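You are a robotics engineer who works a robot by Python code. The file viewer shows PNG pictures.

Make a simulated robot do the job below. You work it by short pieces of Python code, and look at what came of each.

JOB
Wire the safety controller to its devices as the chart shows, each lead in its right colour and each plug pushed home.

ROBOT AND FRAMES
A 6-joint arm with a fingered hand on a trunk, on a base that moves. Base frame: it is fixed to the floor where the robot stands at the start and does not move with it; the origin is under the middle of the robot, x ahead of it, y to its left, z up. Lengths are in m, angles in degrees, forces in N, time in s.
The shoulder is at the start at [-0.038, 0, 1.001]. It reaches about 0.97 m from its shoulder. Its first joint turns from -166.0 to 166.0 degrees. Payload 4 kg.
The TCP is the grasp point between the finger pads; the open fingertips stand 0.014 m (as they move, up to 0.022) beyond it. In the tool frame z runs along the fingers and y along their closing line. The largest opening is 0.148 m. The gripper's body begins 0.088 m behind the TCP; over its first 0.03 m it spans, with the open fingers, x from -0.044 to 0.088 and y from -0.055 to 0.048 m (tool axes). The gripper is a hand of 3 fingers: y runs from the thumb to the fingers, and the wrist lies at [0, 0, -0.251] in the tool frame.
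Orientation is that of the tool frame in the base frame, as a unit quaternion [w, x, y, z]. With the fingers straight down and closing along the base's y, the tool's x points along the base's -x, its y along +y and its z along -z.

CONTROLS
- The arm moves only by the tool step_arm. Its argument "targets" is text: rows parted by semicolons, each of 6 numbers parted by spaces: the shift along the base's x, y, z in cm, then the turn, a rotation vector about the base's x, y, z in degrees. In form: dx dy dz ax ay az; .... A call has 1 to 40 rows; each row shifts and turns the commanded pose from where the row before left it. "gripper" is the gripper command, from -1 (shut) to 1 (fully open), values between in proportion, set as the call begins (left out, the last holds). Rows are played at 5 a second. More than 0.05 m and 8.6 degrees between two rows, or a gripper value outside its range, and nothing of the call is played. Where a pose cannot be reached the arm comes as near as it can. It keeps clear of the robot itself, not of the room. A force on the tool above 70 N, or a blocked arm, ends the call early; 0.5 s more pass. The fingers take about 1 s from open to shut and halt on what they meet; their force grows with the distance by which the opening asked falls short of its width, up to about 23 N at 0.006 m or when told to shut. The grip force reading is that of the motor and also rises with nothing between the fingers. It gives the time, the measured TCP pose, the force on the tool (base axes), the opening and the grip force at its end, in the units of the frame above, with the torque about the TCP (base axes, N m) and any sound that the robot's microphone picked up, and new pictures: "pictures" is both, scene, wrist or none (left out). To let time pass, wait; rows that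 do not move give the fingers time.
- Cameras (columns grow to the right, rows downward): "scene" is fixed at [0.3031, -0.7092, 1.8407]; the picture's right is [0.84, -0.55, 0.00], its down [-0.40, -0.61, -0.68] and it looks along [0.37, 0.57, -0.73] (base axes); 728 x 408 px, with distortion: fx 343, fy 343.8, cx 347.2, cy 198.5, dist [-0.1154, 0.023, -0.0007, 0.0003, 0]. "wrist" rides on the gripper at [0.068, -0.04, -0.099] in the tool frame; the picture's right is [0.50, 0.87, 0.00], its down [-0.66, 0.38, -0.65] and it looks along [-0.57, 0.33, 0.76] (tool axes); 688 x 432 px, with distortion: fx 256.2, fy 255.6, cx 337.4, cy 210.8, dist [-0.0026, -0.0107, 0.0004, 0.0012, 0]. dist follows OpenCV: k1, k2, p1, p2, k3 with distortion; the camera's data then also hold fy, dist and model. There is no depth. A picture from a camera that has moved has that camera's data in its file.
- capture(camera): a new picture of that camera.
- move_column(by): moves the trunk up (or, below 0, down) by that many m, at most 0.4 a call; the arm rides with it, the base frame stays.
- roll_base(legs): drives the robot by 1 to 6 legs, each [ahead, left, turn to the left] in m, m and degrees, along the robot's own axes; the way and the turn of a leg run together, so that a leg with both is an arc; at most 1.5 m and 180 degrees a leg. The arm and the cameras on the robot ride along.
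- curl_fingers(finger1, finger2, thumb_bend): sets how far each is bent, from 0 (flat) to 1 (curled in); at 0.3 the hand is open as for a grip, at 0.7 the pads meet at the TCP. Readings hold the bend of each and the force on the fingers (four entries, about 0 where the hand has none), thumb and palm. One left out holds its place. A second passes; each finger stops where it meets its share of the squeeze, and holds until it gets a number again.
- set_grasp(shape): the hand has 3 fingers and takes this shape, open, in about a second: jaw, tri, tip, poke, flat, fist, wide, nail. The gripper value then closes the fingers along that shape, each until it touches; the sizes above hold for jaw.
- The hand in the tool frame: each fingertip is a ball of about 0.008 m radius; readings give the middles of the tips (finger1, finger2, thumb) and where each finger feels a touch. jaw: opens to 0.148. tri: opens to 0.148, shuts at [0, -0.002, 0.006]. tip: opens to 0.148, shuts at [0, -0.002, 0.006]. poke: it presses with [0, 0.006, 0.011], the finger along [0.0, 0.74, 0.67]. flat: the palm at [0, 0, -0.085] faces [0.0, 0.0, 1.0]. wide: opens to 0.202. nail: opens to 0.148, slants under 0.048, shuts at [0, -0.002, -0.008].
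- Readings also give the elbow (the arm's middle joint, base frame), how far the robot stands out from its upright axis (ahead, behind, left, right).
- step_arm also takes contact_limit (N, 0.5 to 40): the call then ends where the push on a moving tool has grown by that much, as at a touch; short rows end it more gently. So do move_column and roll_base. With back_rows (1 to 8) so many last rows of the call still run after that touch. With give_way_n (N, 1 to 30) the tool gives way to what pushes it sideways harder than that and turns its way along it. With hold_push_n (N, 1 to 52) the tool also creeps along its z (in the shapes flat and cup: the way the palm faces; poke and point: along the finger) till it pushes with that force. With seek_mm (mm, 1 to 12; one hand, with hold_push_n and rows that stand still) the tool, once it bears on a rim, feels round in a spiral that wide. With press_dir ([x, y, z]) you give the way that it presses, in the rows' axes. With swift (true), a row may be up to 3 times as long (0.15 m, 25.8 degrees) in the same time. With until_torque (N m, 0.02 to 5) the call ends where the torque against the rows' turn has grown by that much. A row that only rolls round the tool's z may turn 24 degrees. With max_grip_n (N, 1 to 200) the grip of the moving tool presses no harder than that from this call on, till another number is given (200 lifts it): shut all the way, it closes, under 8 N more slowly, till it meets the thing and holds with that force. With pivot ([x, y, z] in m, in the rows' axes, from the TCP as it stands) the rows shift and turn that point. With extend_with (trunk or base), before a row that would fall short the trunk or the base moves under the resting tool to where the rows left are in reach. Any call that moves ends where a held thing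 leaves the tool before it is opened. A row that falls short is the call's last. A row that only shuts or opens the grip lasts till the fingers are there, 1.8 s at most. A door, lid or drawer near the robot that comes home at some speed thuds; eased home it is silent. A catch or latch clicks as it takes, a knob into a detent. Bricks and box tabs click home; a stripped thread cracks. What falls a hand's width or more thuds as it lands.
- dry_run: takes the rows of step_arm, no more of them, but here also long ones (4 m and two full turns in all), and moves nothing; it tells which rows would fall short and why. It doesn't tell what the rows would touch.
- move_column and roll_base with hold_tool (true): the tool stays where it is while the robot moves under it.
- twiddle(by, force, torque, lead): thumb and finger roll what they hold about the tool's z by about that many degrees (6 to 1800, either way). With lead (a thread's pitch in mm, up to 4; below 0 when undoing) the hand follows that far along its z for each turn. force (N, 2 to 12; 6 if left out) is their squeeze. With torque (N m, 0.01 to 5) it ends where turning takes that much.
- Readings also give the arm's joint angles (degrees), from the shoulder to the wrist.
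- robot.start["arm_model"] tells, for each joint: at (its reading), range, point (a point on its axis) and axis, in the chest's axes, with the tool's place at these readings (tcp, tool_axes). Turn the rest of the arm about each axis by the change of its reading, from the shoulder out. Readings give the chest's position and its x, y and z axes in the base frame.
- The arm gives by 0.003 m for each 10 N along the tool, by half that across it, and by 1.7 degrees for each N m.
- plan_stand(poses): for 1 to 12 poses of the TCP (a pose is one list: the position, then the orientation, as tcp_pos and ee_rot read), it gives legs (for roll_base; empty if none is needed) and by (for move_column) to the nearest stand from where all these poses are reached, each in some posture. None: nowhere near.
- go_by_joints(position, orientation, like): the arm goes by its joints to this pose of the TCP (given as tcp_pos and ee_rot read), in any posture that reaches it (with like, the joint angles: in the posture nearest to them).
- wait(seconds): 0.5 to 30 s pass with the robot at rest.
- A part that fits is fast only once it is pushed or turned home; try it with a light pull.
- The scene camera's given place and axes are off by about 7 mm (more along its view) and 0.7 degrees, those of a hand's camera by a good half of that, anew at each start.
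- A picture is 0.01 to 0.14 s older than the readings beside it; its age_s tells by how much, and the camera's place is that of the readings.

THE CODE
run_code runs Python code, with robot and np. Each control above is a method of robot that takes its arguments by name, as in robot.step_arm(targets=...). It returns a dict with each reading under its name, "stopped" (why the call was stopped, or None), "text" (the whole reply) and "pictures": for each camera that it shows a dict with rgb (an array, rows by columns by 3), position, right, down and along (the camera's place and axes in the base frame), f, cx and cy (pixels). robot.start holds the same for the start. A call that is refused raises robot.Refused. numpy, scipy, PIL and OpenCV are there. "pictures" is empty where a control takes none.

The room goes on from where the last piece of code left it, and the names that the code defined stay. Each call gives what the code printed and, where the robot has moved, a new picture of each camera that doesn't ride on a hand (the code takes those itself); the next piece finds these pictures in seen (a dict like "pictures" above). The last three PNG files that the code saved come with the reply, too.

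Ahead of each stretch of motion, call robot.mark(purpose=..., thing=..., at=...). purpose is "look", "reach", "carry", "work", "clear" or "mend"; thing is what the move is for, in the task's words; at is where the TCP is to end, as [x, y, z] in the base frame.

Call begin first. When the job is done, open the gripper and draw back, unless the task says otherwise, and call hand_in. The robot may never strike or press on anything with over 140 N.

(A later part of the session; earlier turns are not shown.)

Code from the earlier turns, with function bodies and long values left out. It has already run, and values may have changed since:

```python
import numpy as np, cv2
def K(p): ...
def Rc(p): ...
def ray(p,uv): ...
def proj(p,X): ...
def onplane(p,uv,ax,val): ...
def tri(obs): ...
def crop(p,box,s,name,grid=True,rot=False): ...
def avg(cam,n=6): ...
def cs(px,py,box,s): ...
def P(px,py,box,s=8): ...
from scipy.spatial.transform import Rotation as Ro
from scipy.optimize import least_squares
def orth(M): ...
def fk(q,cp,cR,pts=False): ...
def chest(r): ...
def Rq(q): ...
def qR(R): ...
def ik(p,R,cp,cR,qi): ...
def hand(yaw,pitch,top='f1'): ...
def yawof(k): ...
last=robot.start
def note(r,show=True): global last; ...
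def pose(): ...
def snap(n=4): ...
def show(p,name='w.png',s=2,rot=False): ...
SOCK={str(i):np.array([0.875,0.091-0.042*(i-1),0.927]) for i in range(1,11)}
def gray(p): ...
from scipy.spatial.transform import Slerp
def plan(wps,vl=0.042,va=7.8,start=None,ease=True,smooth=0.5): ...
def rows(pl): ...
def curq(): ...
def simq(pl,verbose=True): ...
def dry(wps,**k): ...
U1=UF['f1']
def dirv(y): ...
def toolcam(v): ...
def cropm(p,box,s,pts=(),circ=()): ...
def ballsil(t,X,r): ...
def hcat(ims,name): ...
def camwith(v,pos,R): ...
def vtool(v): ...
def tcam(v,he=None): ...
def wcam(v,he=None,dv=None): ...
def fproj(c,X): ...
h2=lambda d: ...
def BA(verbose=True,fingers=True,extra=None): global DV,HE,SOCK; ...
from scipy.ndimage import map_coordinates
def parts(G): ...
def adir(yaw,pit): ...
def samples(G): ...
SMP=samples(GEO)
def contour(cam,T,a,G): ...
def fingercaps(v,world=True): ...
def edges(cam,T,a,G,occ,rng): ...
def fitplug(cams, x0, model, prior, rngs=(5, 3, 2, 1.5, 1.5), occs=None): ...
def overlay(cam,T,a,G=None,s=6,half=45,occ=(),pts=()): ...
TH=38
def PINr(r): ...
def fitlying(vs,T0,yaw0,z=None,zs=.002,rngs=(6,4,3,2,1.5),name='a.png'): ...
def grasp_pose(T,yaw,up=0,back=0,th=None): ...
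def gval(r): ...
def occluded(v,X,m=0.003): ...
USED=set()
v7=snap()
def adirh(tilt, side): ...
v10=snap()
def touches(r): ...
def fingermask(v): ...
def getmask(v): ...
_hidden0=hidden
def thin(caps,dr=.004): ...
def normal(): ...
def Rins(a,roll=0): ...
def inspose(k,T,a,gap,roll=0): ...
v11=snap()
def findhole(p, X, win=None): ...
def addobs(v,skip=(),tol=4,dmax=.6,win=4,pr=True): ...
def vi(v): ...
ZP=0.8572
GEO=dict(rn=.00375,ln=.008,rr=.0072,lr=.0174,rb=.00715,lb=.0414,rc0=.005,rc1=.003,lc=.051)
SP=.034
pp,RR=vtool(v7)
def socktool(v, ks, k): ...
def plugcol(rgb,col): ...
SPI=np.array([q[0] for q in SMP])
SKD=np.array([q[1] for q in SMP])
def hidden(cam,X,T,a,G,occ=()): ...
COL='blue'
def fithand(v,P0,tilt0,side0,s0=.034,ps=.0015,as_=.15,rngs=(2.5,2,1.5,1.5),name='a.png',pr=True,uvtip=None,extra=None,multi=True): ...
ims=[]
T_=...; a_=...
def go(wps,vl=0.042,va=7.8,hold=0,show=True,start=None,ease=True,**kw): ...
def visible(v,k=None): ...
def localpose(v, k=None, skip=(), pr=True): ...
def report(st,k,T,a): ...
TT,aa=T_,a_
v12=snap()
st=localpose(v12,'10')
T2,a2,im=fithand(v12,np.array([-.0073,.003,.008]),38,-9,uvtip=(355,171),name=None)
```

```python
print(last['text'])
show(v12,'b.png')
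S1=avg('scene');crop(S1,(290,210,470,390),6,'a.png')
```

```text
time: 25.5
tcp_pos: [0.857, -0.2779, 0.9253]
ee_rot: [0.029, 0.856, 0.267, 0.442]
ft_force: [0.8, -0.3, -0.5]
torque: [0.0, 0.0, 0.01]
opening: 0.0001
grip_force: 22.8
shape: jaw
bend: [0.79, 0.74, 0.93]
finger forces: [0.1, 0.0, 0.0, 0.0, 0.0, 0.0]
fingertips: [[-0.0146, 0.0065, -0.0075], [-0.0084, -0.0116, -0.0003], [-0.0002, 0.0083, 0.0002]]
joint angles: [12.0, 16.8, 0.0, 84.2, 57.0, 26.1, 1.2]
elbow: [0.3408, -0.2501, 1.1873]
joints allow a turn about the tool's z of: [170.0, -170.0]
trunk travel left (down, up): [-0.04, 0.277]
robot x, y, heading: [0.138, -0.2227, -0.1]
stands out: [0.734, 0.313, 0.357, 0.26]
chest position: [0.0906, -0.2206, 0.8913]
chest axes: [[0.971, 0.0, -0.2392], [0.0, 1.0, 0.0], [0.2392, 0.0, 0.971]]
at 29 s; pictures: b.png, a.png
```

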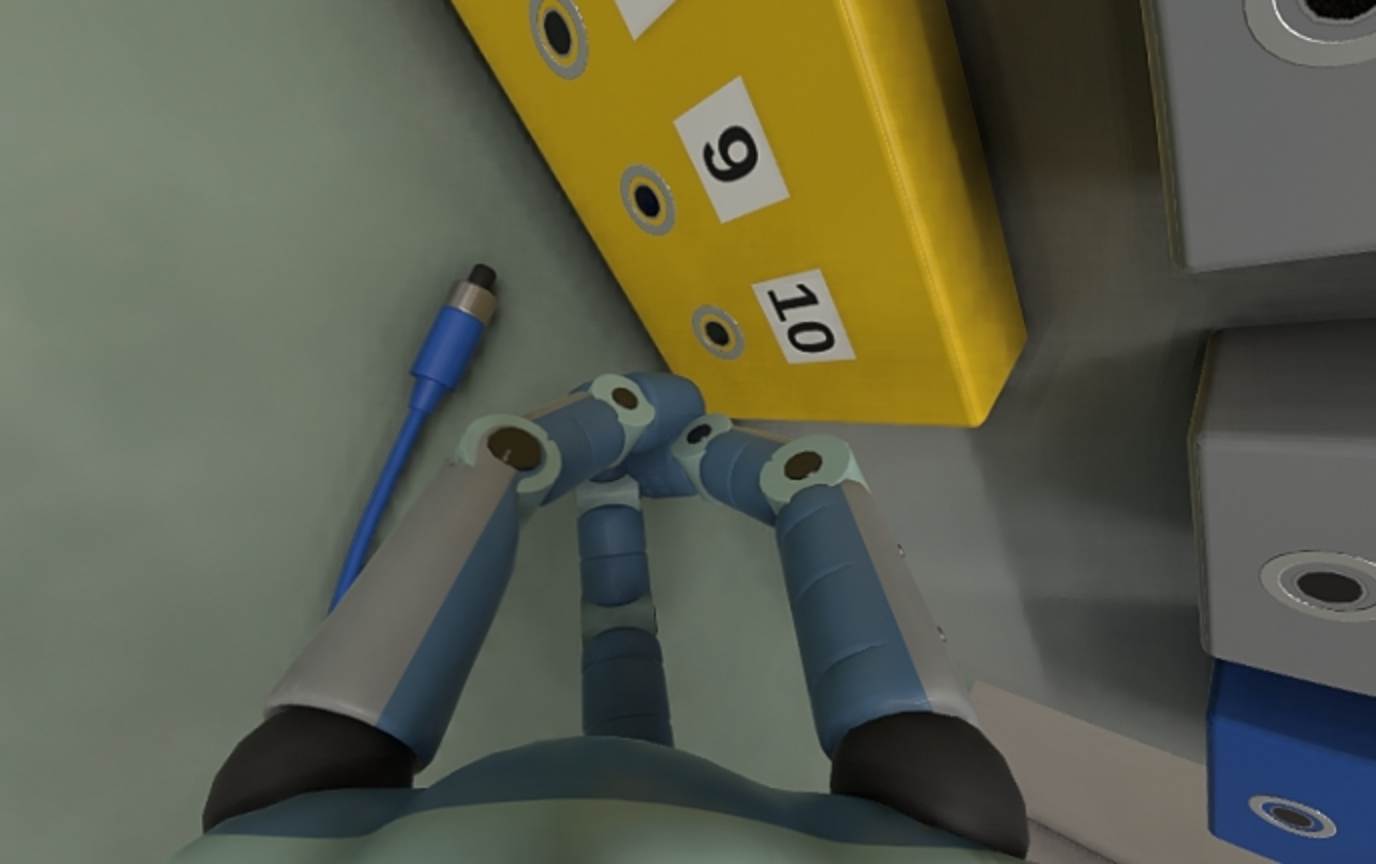

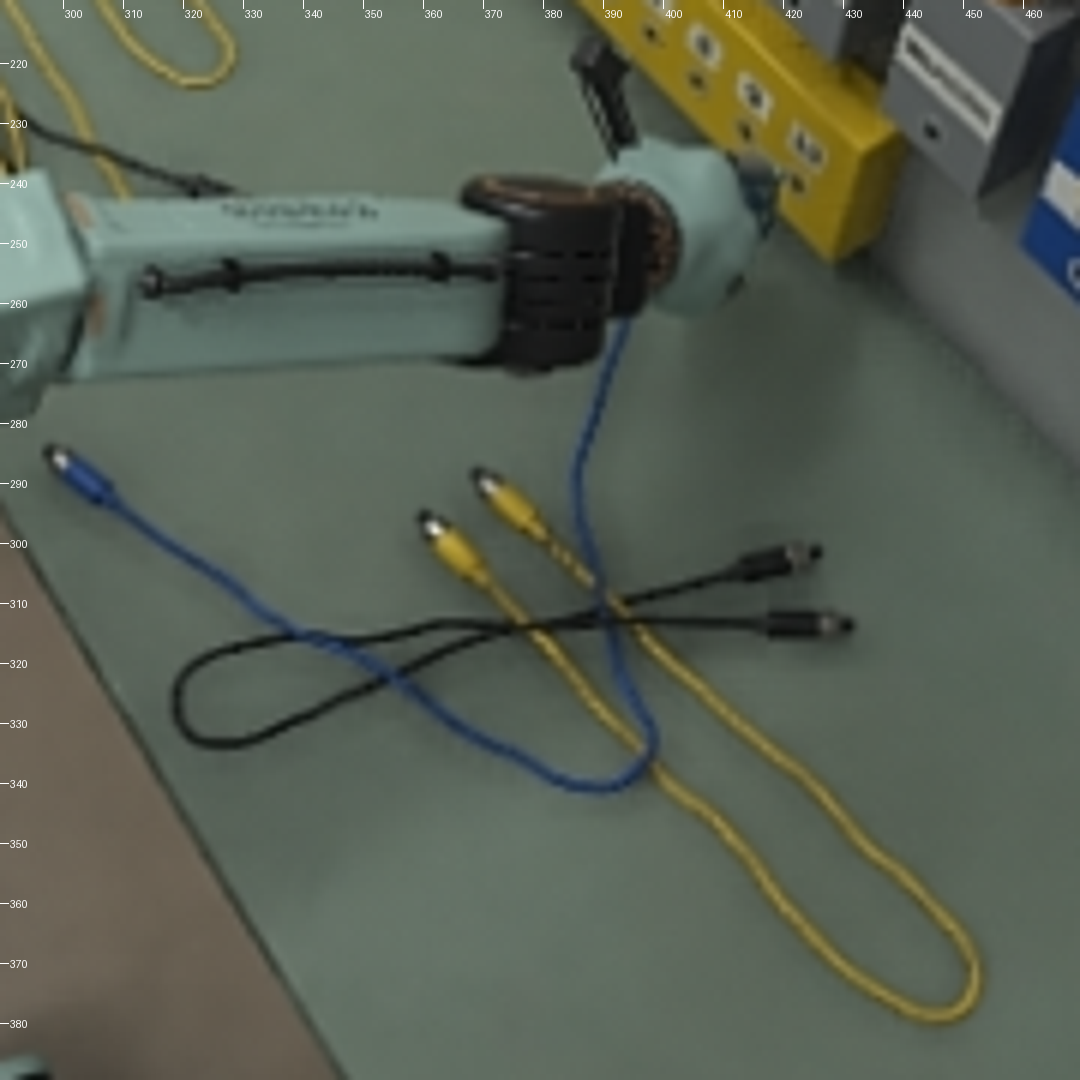

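```python
def seedlying(v,uvtip,uvrear,sc=2):
    c=wcam(v);a=onplane(c,np.array(uvtip)/sc-.5*(sc>1),2,ZP);b=onplane(c,np.array(uvrear)/sc-.5*(sc>1),2,ZP);d=a-b
    return a,np.degrees(np.arctan2(d[1],d[0]))
def fitlying(vs,T0,yaw0,z=None,zs=.0003,rngs=(6,4,3,2,1.5),name='a.png',dvs=None,pr=True,ps=.003):
    z=ZP if z is None else z
    cams=[wcam(v) for v in vs];occ=[thin(fingercaps(v),.001) for v in vs]
    mod=lambda x:(x[:3],adir(x[3],x[4]),GEO)
    x,info=fitplug(cams,np.r_[T0[0],T0[1],z,np.radians(yaw0),0],mod,lambda x:np.r_[(x[2]-z)/zs,x[4]/ps],rngs,occ)
    if pr: print('plug tip',x[:3].round(4),'yaw %.1f pit %.1f'%tuple(np.degrees(x[3:])),info['n'],info['inl'])
    ims=[]
    for c,o in zip(cams,occ):
        h=int(np.clip(.045/np.linalg.norm(c['position']-x[:3])*256,16,90));ims.append(overlay(c,*mod(x),s=max(1,300//h),half=h,occ=o))
    fitlying.ims=ims;fitlying.info=info
    if name: hcat(ims,name)
    return x[:3],np.degrees(x[3])
addobs(v12,tol=6,win=5);s=BA()
T,yw=seedlying(v12,(485,273),(420,410));T,yw=fitlying([v12],T,yw,name=None)
ROPEN=.0225
PIN=-U1*.0072+np.array([0,0,.0085])
ZG=0.8715   # TCP height with the lower fingertips on the bench, at the 38 degree slant
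def grasp_pose(T,yaw,up=0,back=0):
    R=hand(yaw,TH);p=T-dirv(yaw)*(SP+back)-R@PIN;p[2]=ZG+up;return p,R
pg=grasp_pose(T,yw,.02,.004);print(pg[0])
robot.mark(purpose='mend',thing='dropped blue plug',at=list(grasp_pose(T,yw)[0]))
p0,R0=pose()
r=go([(p0*.4+pg[0]*.6+[-.008,0,.008],Slerp([0,1],Ro.from_matrix([R0,pg[1]]))(.6).as_matrix()),pg],vl=.015,gripper=gval(ROPEN),hold=1)
print(r['fingertips'])
v=snap();show(v,'b.png');T,yw=fitlying([v],T,yw)
```

```text
obs {'8': [-1.2, 2.2], '9': [-1.4, 1.2], '10': [-1.6, 0.6], 'valve': [-3.9, -1.5]}
cost 20.8 n 298 HE mm [ 4.88 -1.93 -6.87] deg [-0.43  0.49 -0.5 ] sd [0.41 0.73 1.32] [0.09 0.08 0.16]
base [[-0.0003, -0.0008, 0.0006], [0.0, 0.0, -0.0]]
dv mm [[0.4, -0.3, 0.0], [-0.1, -0.1, -0.2], [-0.0, 0.3, -0.2], [0.0, 0.1, 1.1]]
{'1': [0.902, 0.1173, 0.9159], '2': [0.9013, 0.0733, 0.9159], '3': [0.9006, 0.0293, 0.9159], '4': [0.8999, -0.0146, 0.9159], '5': [0.8992, -0.0586, 0.9158], '6': [0.8984, -0.1026, 0.9158], '7': [0.8977, -0.1465, 0.9158], '8': [0.897, -0.1904, 0.9158], '9': [0.8963, -0.2342, 0.9158], '10': [0.8956, -0.278, 0.9158], 'stopA': [0.905, 0.3168, 1.0397], 'stopB': [0.9044, 0.2695, 1.0397], 'gateA': [0.9036, 0.1979, 1.0398], 'gateB': [0.9027, 0.1504, 1.0397], 'sender': [0.9007, 0.0686, 1.0398], 'receiver': [0.8993, -0.0261, 1.0398], 'scanner': [0.8983, -0.1356, 1.0398], 'reset': [0.896, -0.2457, 1.0397], 'beacon': [0.8944, -0.35, 1.0395], 'valve': [0.8925, -0.4545, 1.0396]} sd10 [1.14 0.73 1.19]
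plug tip [ 0.8685 -0.2274  0.8574] yaw 26.7 pit 0.1 52 48
[ 0.83252449 -0.24555109  0.8915    ]
stop: None | t 30.7 tcp [0.8317, -0.2432, 0.8914] F [-0.2, -0.2, -0.2] T [0.04, 0.01, 0.01] bend [0.62, 0.62, 0.63] ff [0.1, 0.1, 0.1, 0.1, 0.1, 0.0] q [13.2, 17.9, 0.0, 88.2, 68.7, 35.4, -29.1]
    ["joints allow a turn about the tool's z of: [200.0, -140.0]"]
    err mm [-0.8  2.4 -0.1] deg [0.06 0.05 0.5 ]
[[0.0189, 0.0105, 0.0058], [-0.02, 0.0102, 0.0059], [0.0003, -0.0221, 0.0055]]
plug tip [ 0.8658 -0.2242  0.8603] yaw 31.1 pit 0.1 54 50
at 31 s; pictures: scene, b.png, a.png
```

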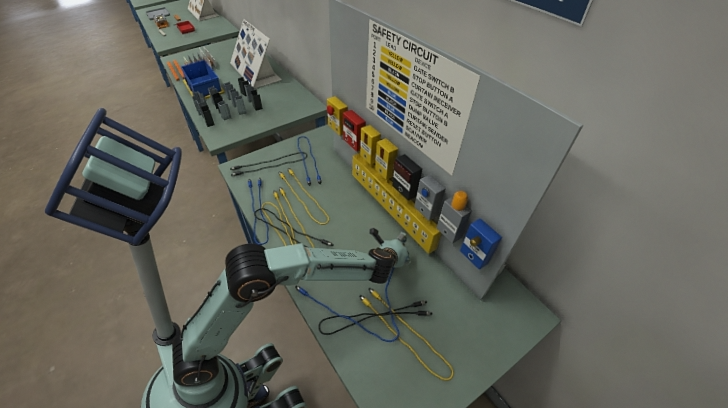

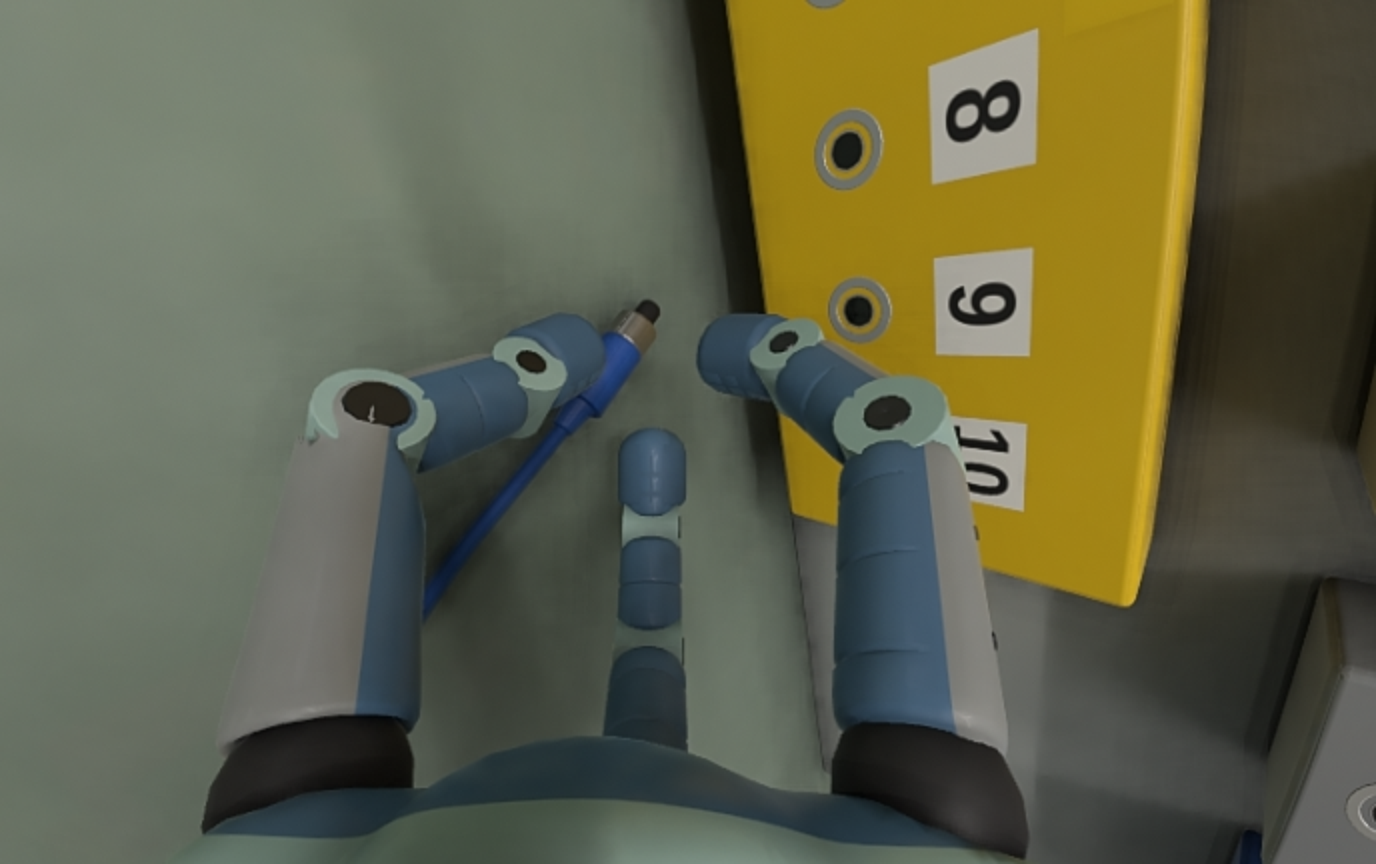

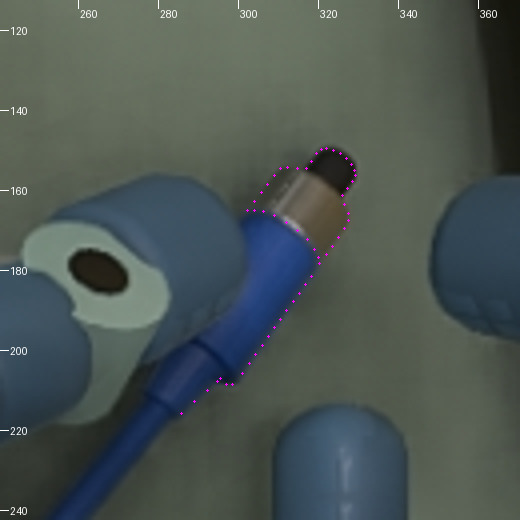

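```python
def fitlying(vs,T0,yaw0,z=None,rngs=(6,4,3,2,1.5),name='a.png',pr=True):
    z=ZP if z is None else z
    cams=[wcam(v) for v in vs];occ=[thin(fingercaps(v),.001) for v in vs]
    mod=lambda x:(np.r_[x[:2],z],adir(x[2],0),GEO)
    x,info=fitplug(cams,np.r_[T0[0],T0[1],np.radians(yaw0)],mod,lambda x:np.zeros(1),rngs,occ)
    if pr: print('plug tip',x[:2].round(4),'yaw %.1f'%np.degrees(x[2]),info['n'],info['inl'])
    ims=[]
    for c,o in zip(cams,occ):
        h=int(np.clip(.045/np.linalg.norm(c['position']-mod(x)[0])*256,16,90));ims.append(overlay(c,*mod(x),s=max(1,300//h),half=h,occ=o))
    fitlying.ims=ims;fitlying.info=info
    if name: hcat(ims,name)
    return mod(x)[0],np.degrees(x[2])
def grasp_pose(T,yaw,up=0,back=0):
    R=Ro.from_rotvec(dirv(yaw)*np.radians(1.2)).as_matrix()@hand(yaw,TH);p=T-dirv(yaw)*(SP+back)-R@PIN;p[2]=ZG+up;return p,R
T,yw=fitlying([v],T,yw,name=None)
r=go([grasp_pose(T,yw,.006),grasp_pose(T,yw,-.0035)],vl=.006,start=vtool(v),hold=1)
va=snap();T,yw=fitlying([va],T,yw,name=None);im0=fitlying.ims[0]
pp,RR=vtool(va);d=T-(pp+RR@PIN);print('along',(d@dirv(yw)).round(4),'left',(d@dirv(yw+90)).round(4),'dz',d[2].round(4))
r=note(robot.curl_fingers(finger1=0.68,finger2=0.8,thumb_bend=0.675))
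print(r['fingertips'],r['opening'],r['grip_force'])
vb=snap();hcat([im0,crop(vb,(270,130,390,250),6,'t.jpg')],'a.png')
```

```text
plug tip [ 0.8682 -0.2248] yaw 31.4 54 47
stop: None | t 33.2 tcp [0.8376, -0.2435, 0.8697] F [1.3, 0.8, 8.3] T [0.07, 0.04, -0.01] bend [0.62, 0.63, 0.62] ff [0.1, 2.0, 0.0, 0.1, 5.9, 0.0] q [14.4, 22.0, 0.0, 85.1, 70.0, 40.1, -33.1]
    ['touch: [-, [-0.0257, 0.011, 0.0108], [-0.0056, -0.0221, 0.0135]]', "joints allow a turn about the tool's z of: [200.0, -140.0]"]
    err mm [0.2 0.4 1.7] deg [-0.17 -0.22  0.06]
plug tip [ 0.8665 -0.2246] yaw 31.5 61 57
along 0.0326 left 0.001 dz -0.0019
stop: None | t 34.5 tcp [0.8375, -0.2449, 0.8707] F [-0.6, -2.7, 7.8] T [0.07, 0.0, 0.02] bend [0.68, 0.66, 0.68] ff [0.1, 1.6, 0.0, 0.0, 8.4, 0.0] q [14.5, 22.0, 0.0, 85.1, 70.0, 40.1, -33.2]
    ['mean force: [-1.18, -0.45, 6.43]', 'touch: [-, [-0.0108, 0.0028, 0.0065], [-0.0037, -0.0152, 0.0152]]']
[[0.0096, 0.0058, 0.0061], [-0.0127, 0.0085, 0.0061], [-0.0004, -0.0145, 0.0074]] 0.0085 5.0
at 35 s; pictures: scene, a.png
```

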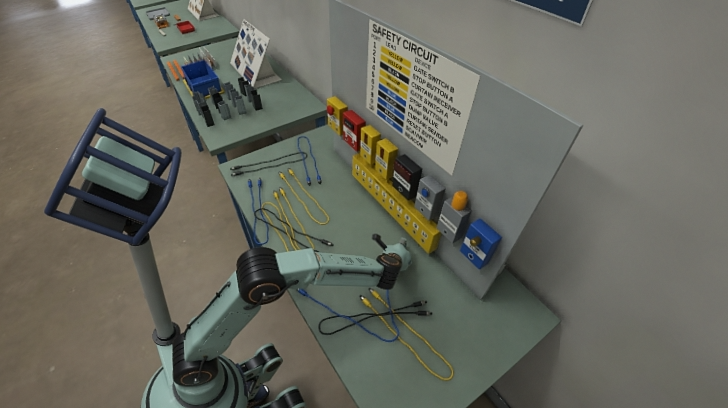

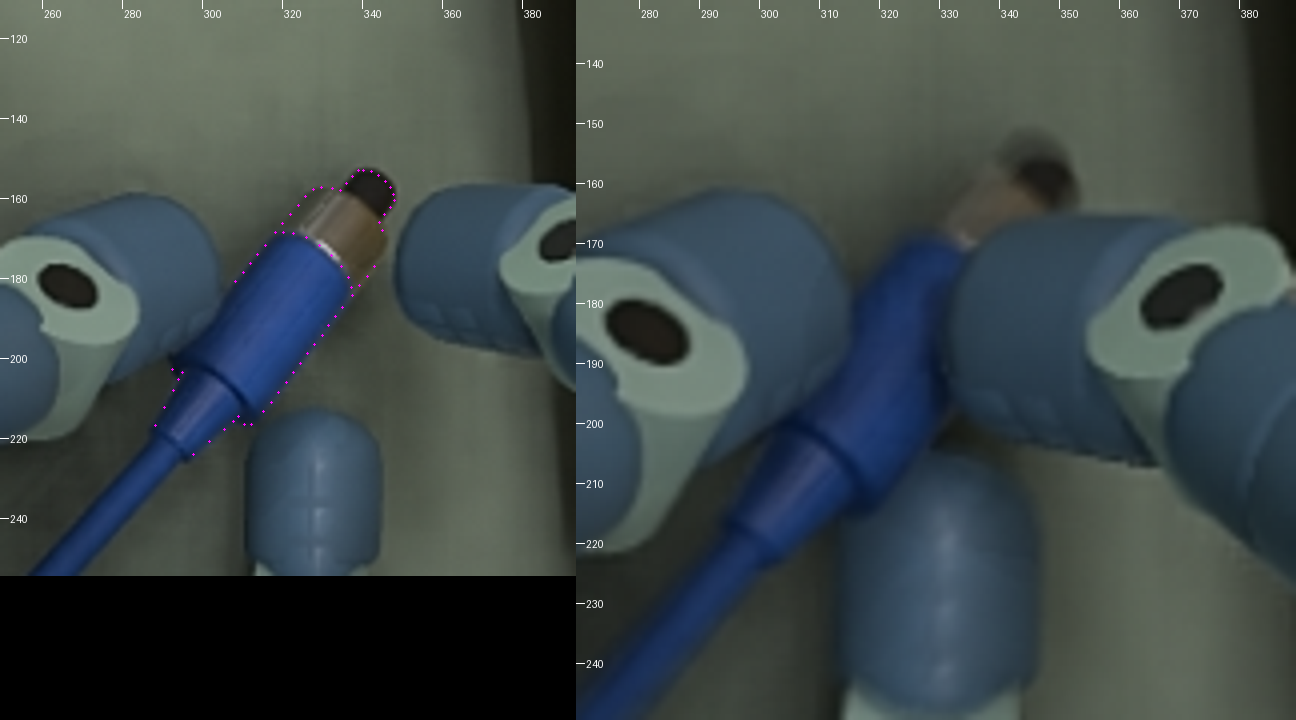

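```python
r=note(robot.wait(seconds=0.5))
print(r['fingertips'],r['opening'],r['grip_force'])
vb=snap();crop(vb,(270,130,390,250),8,'a.png')
```

```text
stop: None | t 37.2 tcp [0.8374, -0.2444, 0.8705] F [-1.2, -1.8, 5.6] T [0.08, 0.02, -0.01] bend [0.68, 0.65, 0.69] ff [0.0, 3.1, 0.1, 0.1, 7.9, 0.1] q [14.5, 22.0, 0.0, 85.2, 70.0, 40.1, -33.2]
    ['mean force: [-1.67, -0.78, 6.56]', 'touch: [-, [-0.0092, 0.004, 0.0105], [-0.0041, -0.0136, 0.0139]]']
[[0.0096, 0.0058, 0.0061], [-0.0105, 0.0103, 0.01], [-0.0003, -0.0142, 0.008]] 0.0078 5.5
at 38 s; pictures: scene, a.png
```

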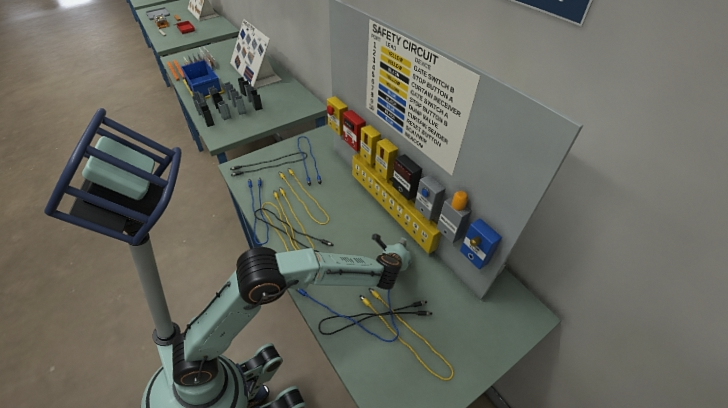

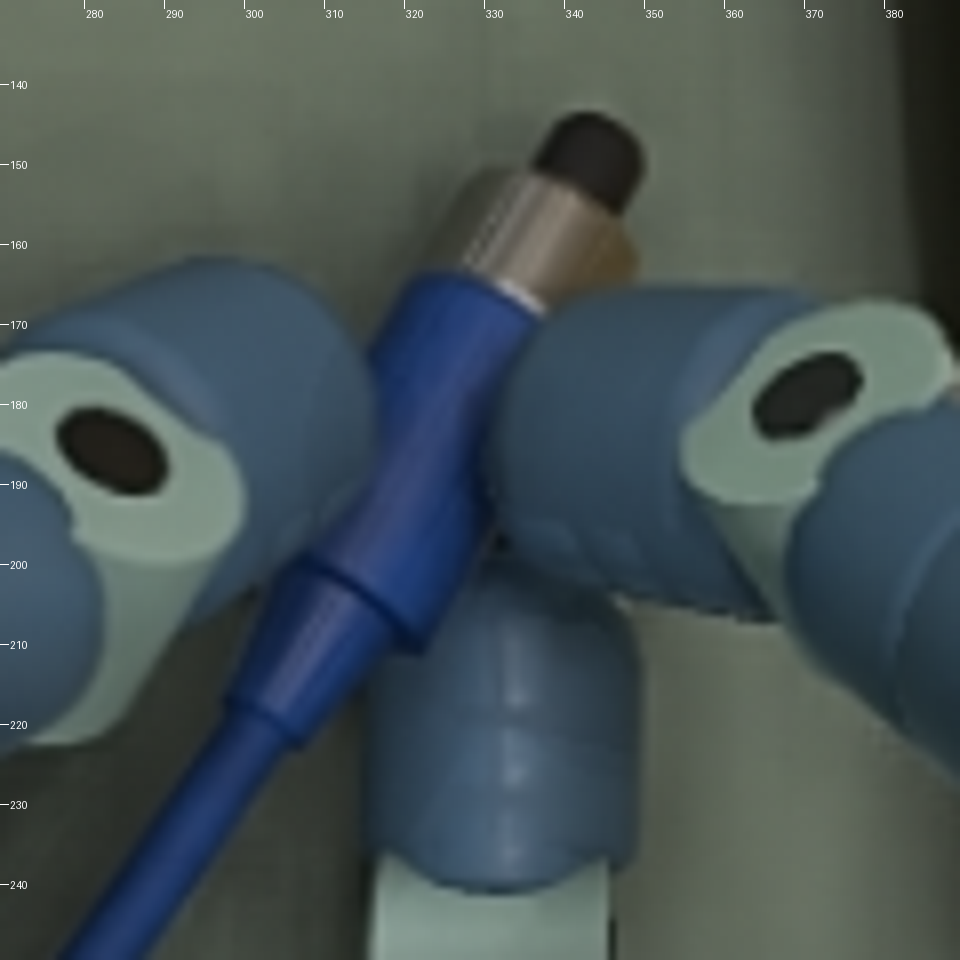

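```python
T_,a_,im=fithand(vb,np.array([-.006,-.003,.009]),40,2,uvtip=(344,149),ps=.004,s0=.035)
pp,RR=vtool(vb);print('tip w',(pp+RR@T_).round(4),'axis',(RR@a_).round(3),'pinch pt w',(pp+RR@(T_-a_*.034)).round(4))
print('tips w',(pp+vb['tips']@RR.T).round(4))
Tl,yl=fitlying([vb],*seedlying(vb,(344,149),(303,219),1),name='b.png')
for tp in vb['tips']:
    d=tp-T_;s_=d@a_;rad=d-a_*s_;print('s %.1f dist %.1f'%(-s_*1e3,np.linalg.norm(rad)*1e3),(RR@rad*1e3).round(1))
```

```text
tip tool [0.0149 0.0037 0.0397] uv [345.2 147.7] tilt 42.5 side 9.0 s 0.0374 off [ 3.6  0.7 -3.5] sc 28.0 40 36 [0.7 0.6 1.9] [1.2 1. ]
tip w [ 0.8702 -0.2201  0.8578] axis [0.759 0.646 0.083] pinch pt w [ 0.8443 -0.2421  0.855 ]
tips w [[ 0.8481 -0.2392  0.8756]
 [ 0.85   -0.2542  0.861 ]
 [ 0.8331 -0.2336  0.8599]]
plug tip [ 0.8701 -0.2203] yaw 40.3 34 31
s 27.6 dist 20.1 [-1.1 -1.2 20. ]
s 37.0 dist 14.3 [  7.9 -10.1   6.3]
s 36.7 dist 14.7 [-9.2 10.2  5.1]
at 38 s; pictures: a.png, b.png
```

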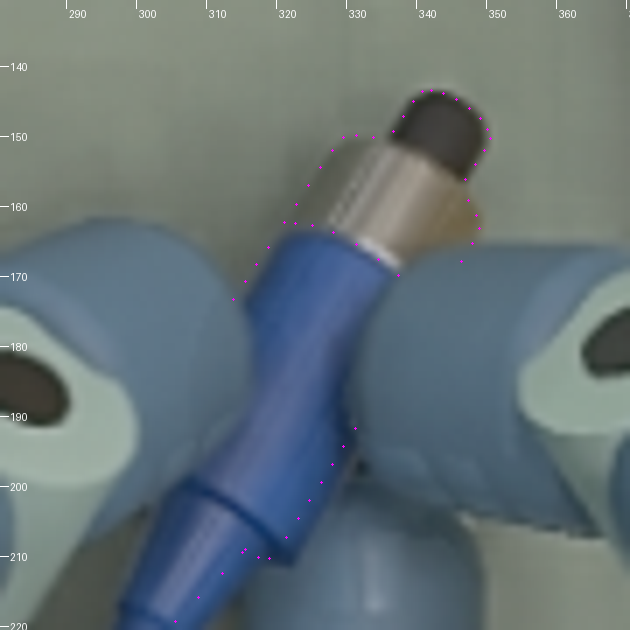

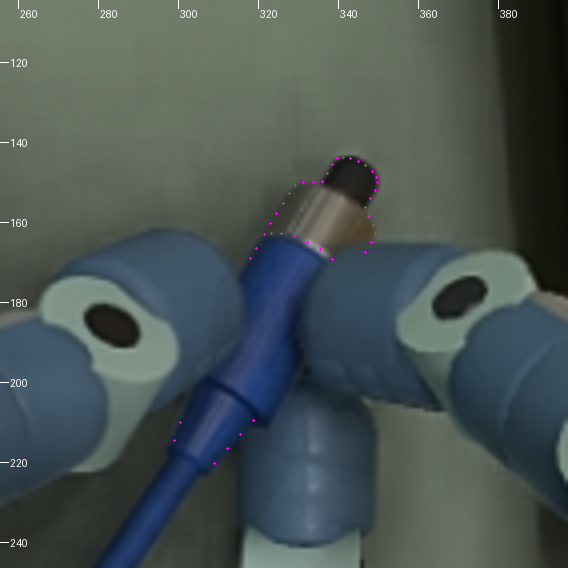

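```python
robot.mark(purpose='carry',thing='blue lead, first plug, to controller port 10',at=[0.85,-0.278,0.925])
p,R=pose()
r=go([(p+[-.004,-.003,.025],R)],vl=.008,hold=1)
print(r['fingertips'],r['opening'],r['grip_force'])
vc=snap();crop(vc,(270,130,390,250),8,'b.png')
tc=touches(r);print(tc)
T_,a_,im=fithand(vc,(np.array(tc[1])+tc[2])/2,42,7,uvtip=(345,148),ps=.002,s0=.037)
```

```text
stop: None | t 39.5 tcp [0.8336, -0.246, 0.8912] F [-0.1, -0.1, -0.7] T [0.01, -0.01, -0.03] bend [0.68, 0.66, 0.68] ff [0.0, 1.4, 0.0, 0.0, 1.4, 0.0] q [14.9, 20.2, 0.0, 84.5, 67.1, 41.3, -29.6]
    ['touch: [-, [-0.0092, -0.0006, 0.0106], [-0.005, -0.0131, 0.0105]]', "joints allow a turn about the tool's z of: [200.0, -140.0]"]
    err mm [ 0.2  1.4 -4.3] deg [-0.14  0.09 -0.1 ]
[[0.0096, 0.0058, 0.0061], [-0.0109, 0.0058, 0.0093], [0.0001, -0.0181, 0.0097]] 0.0119 1.0
[None, [-0.0092, -0.0006, 0.0106], [-0.005, -0.0131, 0.0105]]
tip tool [0.0102 0.0005 0.0444] uv [336.8 147.9] tilt 36.4 side 6.1 s 0.0383 off [ 4.4  0.4 -3.2] sc 45.7 60 57 [0.4 0.3 1. ] [0.8 0.6]
at 40 s; pictures: scene, b.png, a.png
```

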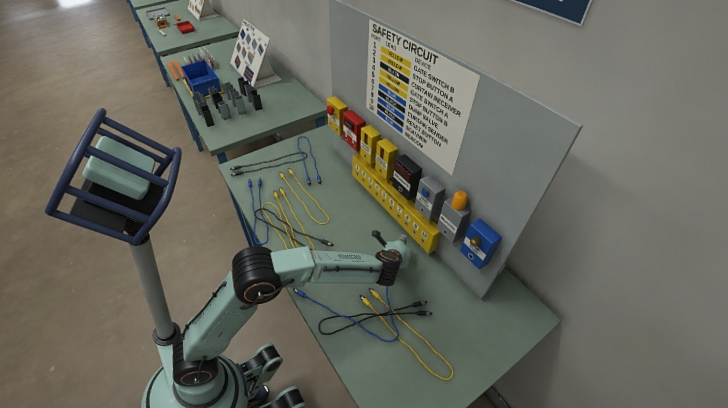

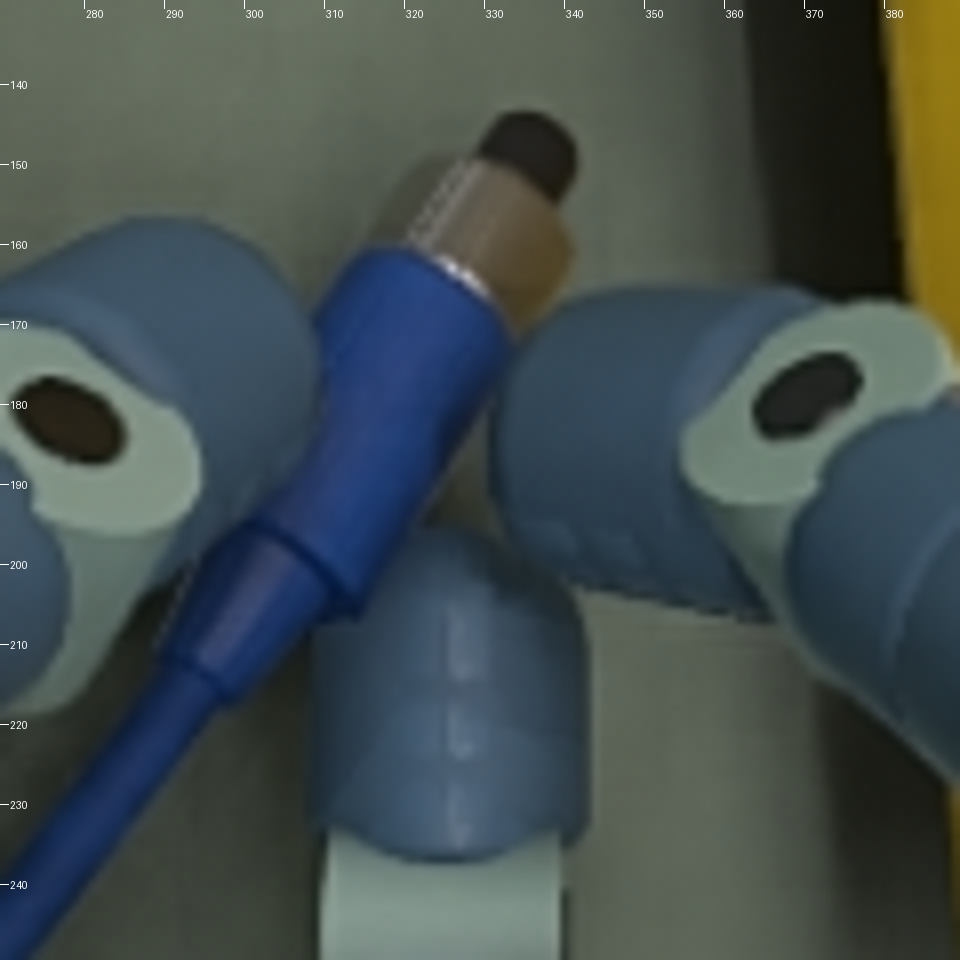

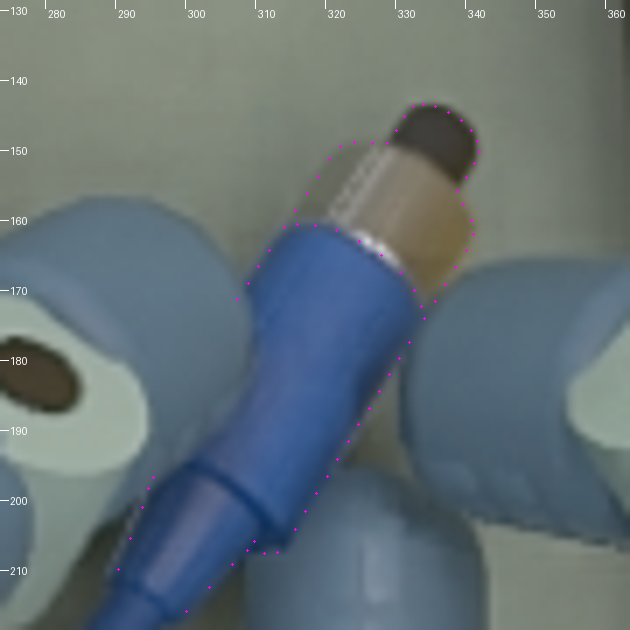

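```python
robot.mark(purpose='mend',thing='blue plug, weak grip',at=[0.8375,-0.243,0.87])
pp,RR=vtool(vc)
r=go([(pp+[0,0,-.0165],RR)],vl=.008,start=(pp,RR))
r=note(robot.step_arm(targets='0 0 0 0 0 0;0 0 0 0 0 0',gripper=gval(ROPEN)))
v=snap();crop(v,(270,130,390,250),8,'b.png')
pp,RR=vtool(v)
T,yw=fitlying([v],(pp+RR@T_),38,rngs=(8,6,4,3,2,1.5))
d=T-(pp+RR@PIN);print('along',(d@dirv(yw)).round(4),'left',(d@dirv(yw+90)).round(4),'dz',d[2].round(4))
```

```text
stop: None | t 41.3 tcp [0.8337, -0.247, 0.8743] F [-0.2, 0.0, -0.1] T [0.0, 0.03, -0.01] bend [0.68, 0.66, 0.68] ff [0.0, 1.4, 0.1, 0.1, 1.6, 0.0] q [14.9, 21.3, 0.0, 85.6, 69.4, 40.6, -32.7]
    ['touch: [-, [-0.0081, -0.001, 0.0107], [-0.0037, -0.013, 0.0114]]', "joints allow a turn about the tool's z of: [200.0, -140.0]"]
    err mm [-0.6 -0.8 -1.4] deg [-0.08  0.15  0.1 ]
stop: None | t 42.3 tcp [0.8338, -0.2471, 0.8747] F [0.0, 1.1, 0.4] T [0.02, 0.01, -0.02] bend [0.63, 0.62, 0.63] ff [0.1, 0.0, 0.0, 0.0, 0.0, 0.0] q [14.9, 21.2, 0.0, 85.6, 69.4, 40.5, -32.6]
    ['mean force: [-0.02, 0.16, -0.46]', "joints allow a turn about the tool's z of: [200.0, -140.0]"]
plug tip [ 0.8628 -0.2201] yaw 33.4 60 57
along 0.0366 left 0.0051 dz -0.0059
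at 42 s; pictures: scene, b.png, a.png
```

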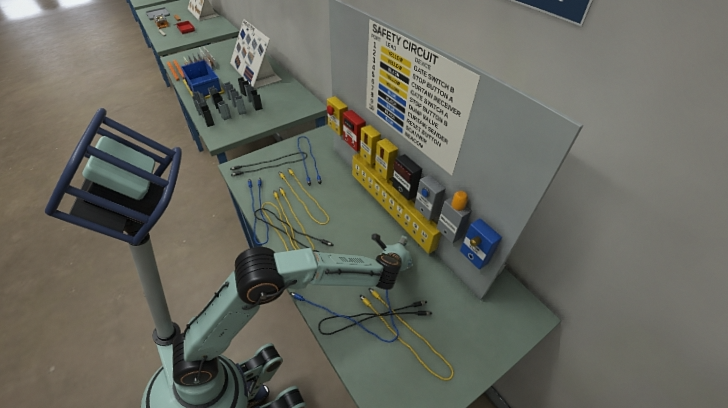

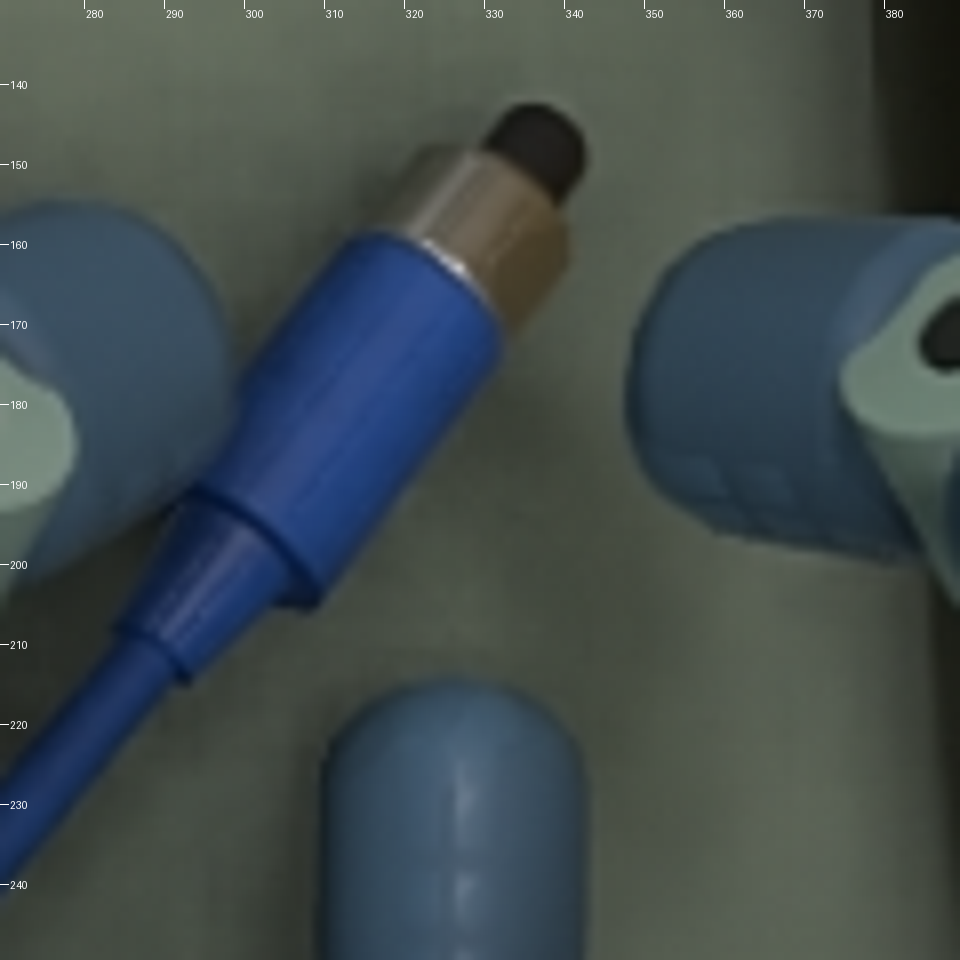

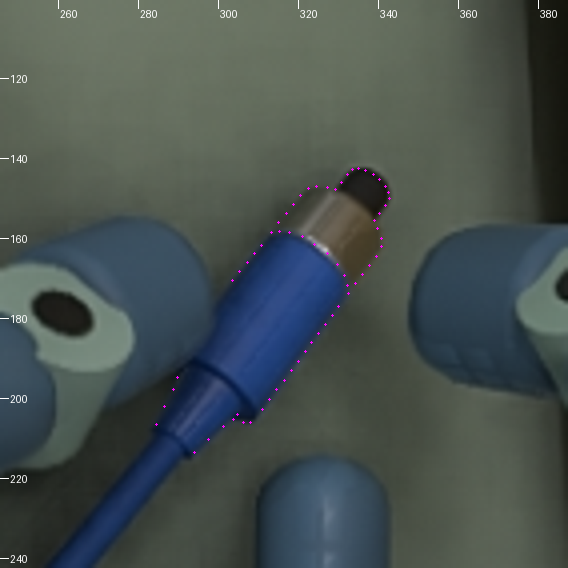

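```python
def grasp_pose(T,yaw,up=0,back=0,left=.001):
    R=hand(yaw,TH);p=T-dirv(yaw)*(SP+back)+dirv(yaw+90)*left-R@PIN;p[2]=ZG+up;return p,R
SP=.0325
r=go([grasp_pose(T,yw,.003),grasp_pose(T,yw,-.0035)],vl=.004,start=vtool(v),hold=1)
va=snap();T,yw=fitlying([va],T,yw,name=None);im0=fitlying.ims[0]
pp,RR=vtool(va);d=T-(pp+RR@PIN);print('along',(d@dirv(yw)).round(4),'left',(d@dirv(yw+90)).round(4),'dz',d[2].round(4))
r=note(robot.step_arm(targets='0 0 0 0 0 0',gripper=-1,max_grip_n=10))
print(r['fingertips'],r['opening'],r['grip_force'])
vb=snap(1);hcat([im0,crop(vb,(270,130,390,250),6,'t.jpg')],'a.png')
```

```text
stop: None | t 44.0 tcp [0.8336, -0.239, 0.8712] F [-0.6, 0.9, 5.0] T [0.11, 0.04, -0.01] bend [0.62, 0.62, 0.62] ff [0.0, 0.6, 0.0, 0.1, 4.5, 0.0] q [14.4, 21.7, 0.0, 85.8, 70.6, 41.0, -35.4]
    ['touch: [-, [-0.0268, 0.0114, 0.0109], [-0.0056, -0.0236, 0.014]]', "joints allow a turn about the tool's z of: [200.0, -130.0]"]
    err mm [ 0.4 -0.6  3.2] deg [ 0.5  -0.26 -0.1 ]
plug tip [ 0.865  -0.2206] yaw 33.5 64 59
along 0.0334 left -0.0027 dz -0.0035
stop: None | t 44.7 tcp [0.8343, -0.2398, 0.87] F [0.5, 0.7, 0.2] T [0.01, -0.02, -0.05] bend [0.66, 0.65, 0.66] ff [0.0, 1.3, 0.0, 0.0, 1.3, 0.0] q [14.3, 21.8, 0.0, 85.6, 69.8, 40.8, -34.9]
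    ['mean force: [-0.66, 0.21, 2.45]', 'touch: [-, [-0.0127, 0.0038, 0.0069], [-0.0036, -0.0099, 0.0071]]', "joints allow a turn about the tool's z of: [200.0, -130.0]"]
[[0.0146, 0.0082, 0.006], [-0.0152, 0.0088, 0.0057], [-0.0001, -0.014, 0.0056]] 0.0161 0.1
at 45 s; pictures: scene, a.png
```

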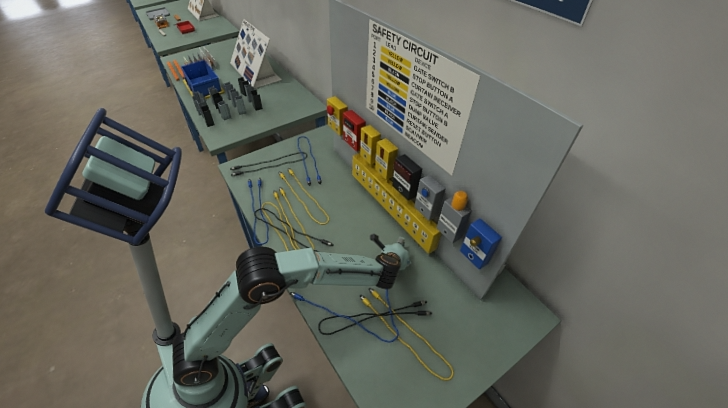

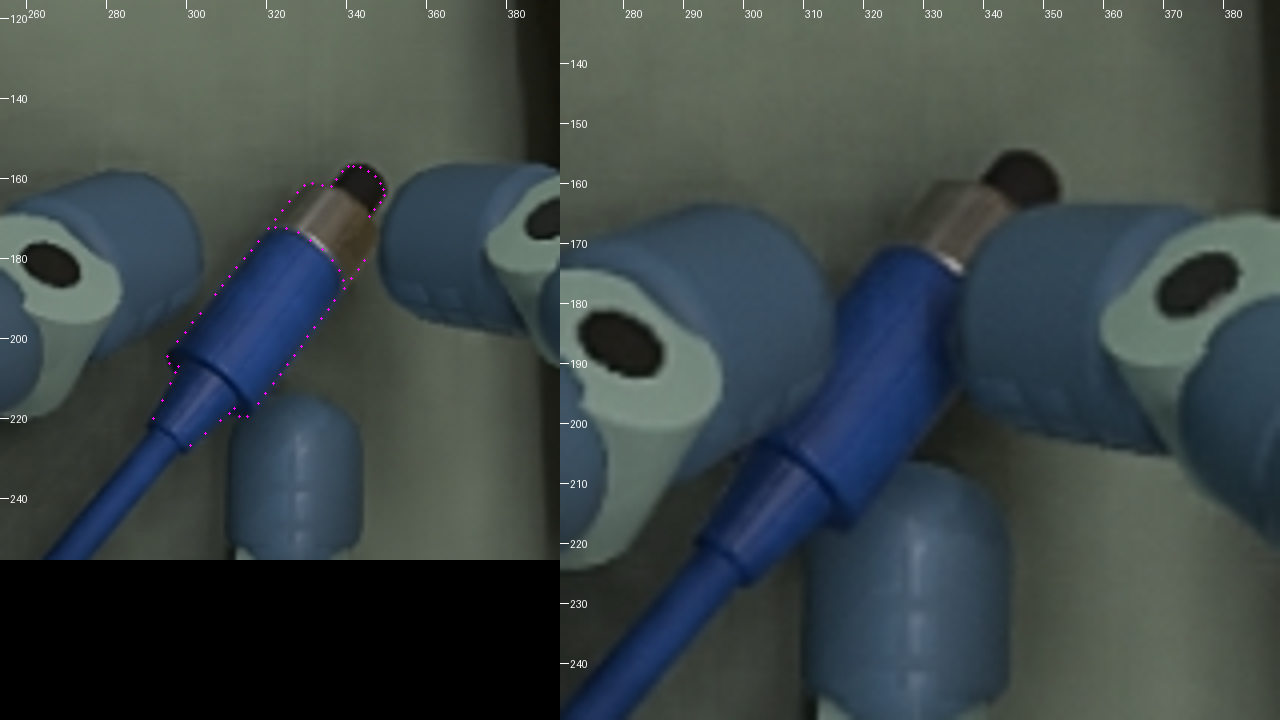

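```python
r=note(robot.wait(seconds=1))
print(r['fingertips'],r['opening'],r['grip_force'])
vb=snap(2);crop(vb,(270,130,390,250),8,'a.png')
```

```text
stop: None | t 46.4 tcp [0.8336, -0.2381, 0.8707] F [0.1, -0.4, 6.3] T [0.01, -0.07, -0.03] bend [0.72, 0.68, 0.66] ff [6.9, 5.2, 0.1, 0.1, 5.1, 0.0] q [14.3, 21.7, 0.0, 85.6, 70.0, 40.8, -35.0]
    ['mean force: [0.43, 0.24, 3.23]', 'touch: [[0.0005, 0.0013, 0.011], [-0.0096, 0.0029, 0.0092], [-0.0048, -0.0091, 0.0061]]']
[[0.003, 0.002, 0.0035], [-0.0098, 0.0079, 0.004], [-0.0001, -0.0114, 0.0032]] 0.0127 9.3
at 47 s; pictures: scene, a.png
```

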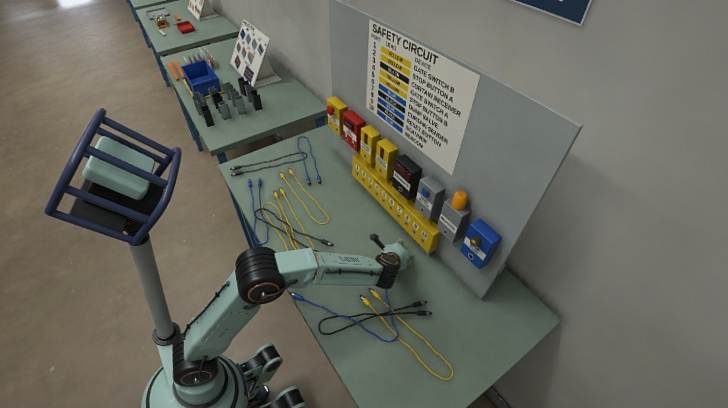

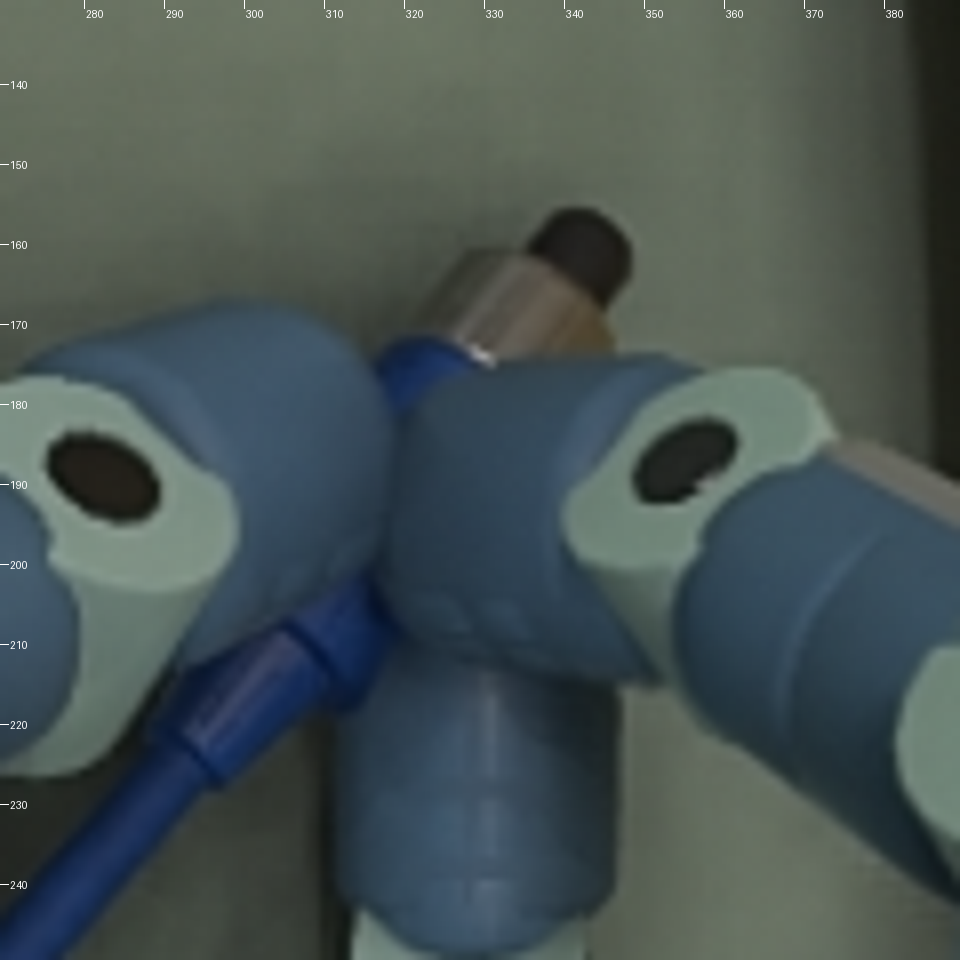

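```python
ROPEN=.019
r=note(robot.step_arm(targets='0 0 0 0 0 0;0 0 0 0 0 0;0 0 -0.1 0 0 0;0 0 -0.1 0 0 0;0 0 0 0 0 0',gripper=gval(ROPEN),max_grip_n=200))
print(r['fingertips'],r['opening'],r['grip_force'])
va=snap();T,yw=fitlying([va],T,yw,name=None);im0=fitlying.ims[0]
pp,RR=vtool(va);d=T-(pp+RR@PIN);print('along',(d@dirv(yw)).round(4),'left',(d@dirv(yw+90)).round(4),'dz',d[2].round(4),'tips z',(pp+va['tips']@RR.T)[:,2].round(4))
hcat([im0,crop(va,(270,130,390,250),6,'t.jpg')],'a.png')
```

```text
stop: None | t 50.6 tcp [0.8337, -0.2403, 0.8696] F [-0.5, 1.2, 5.5] T [0.11, 0.01, 0.02] bend [0.64, 0.65, 0.64] ff [0.0, 0.2, 0.0, 0.0, 5.4, 0.0] q [14.4, 21.8, 0.0, 85.8, 70.6, 40.8, -35.6]
    ['touch: [-, -, [-0.0051, -0.0196, 0.0135]]', "joints allow a turn about the tool's z of: [200.0, -130.0]"]
[[0.0164, 0.0097, 0.0063], [-0.0167, 0.0096, 0.0052], [0.0001, -0.0175, 0.0053]] 0.0229 0.0
plug tip [ 0.8642 -0.2215] yaw 32.3 44 38
along 0.0331 left -0.0015 dz -0.0028 tips z [0.8821 0.86   0.8608]
at 51 s; pictures: scene, a.png
```

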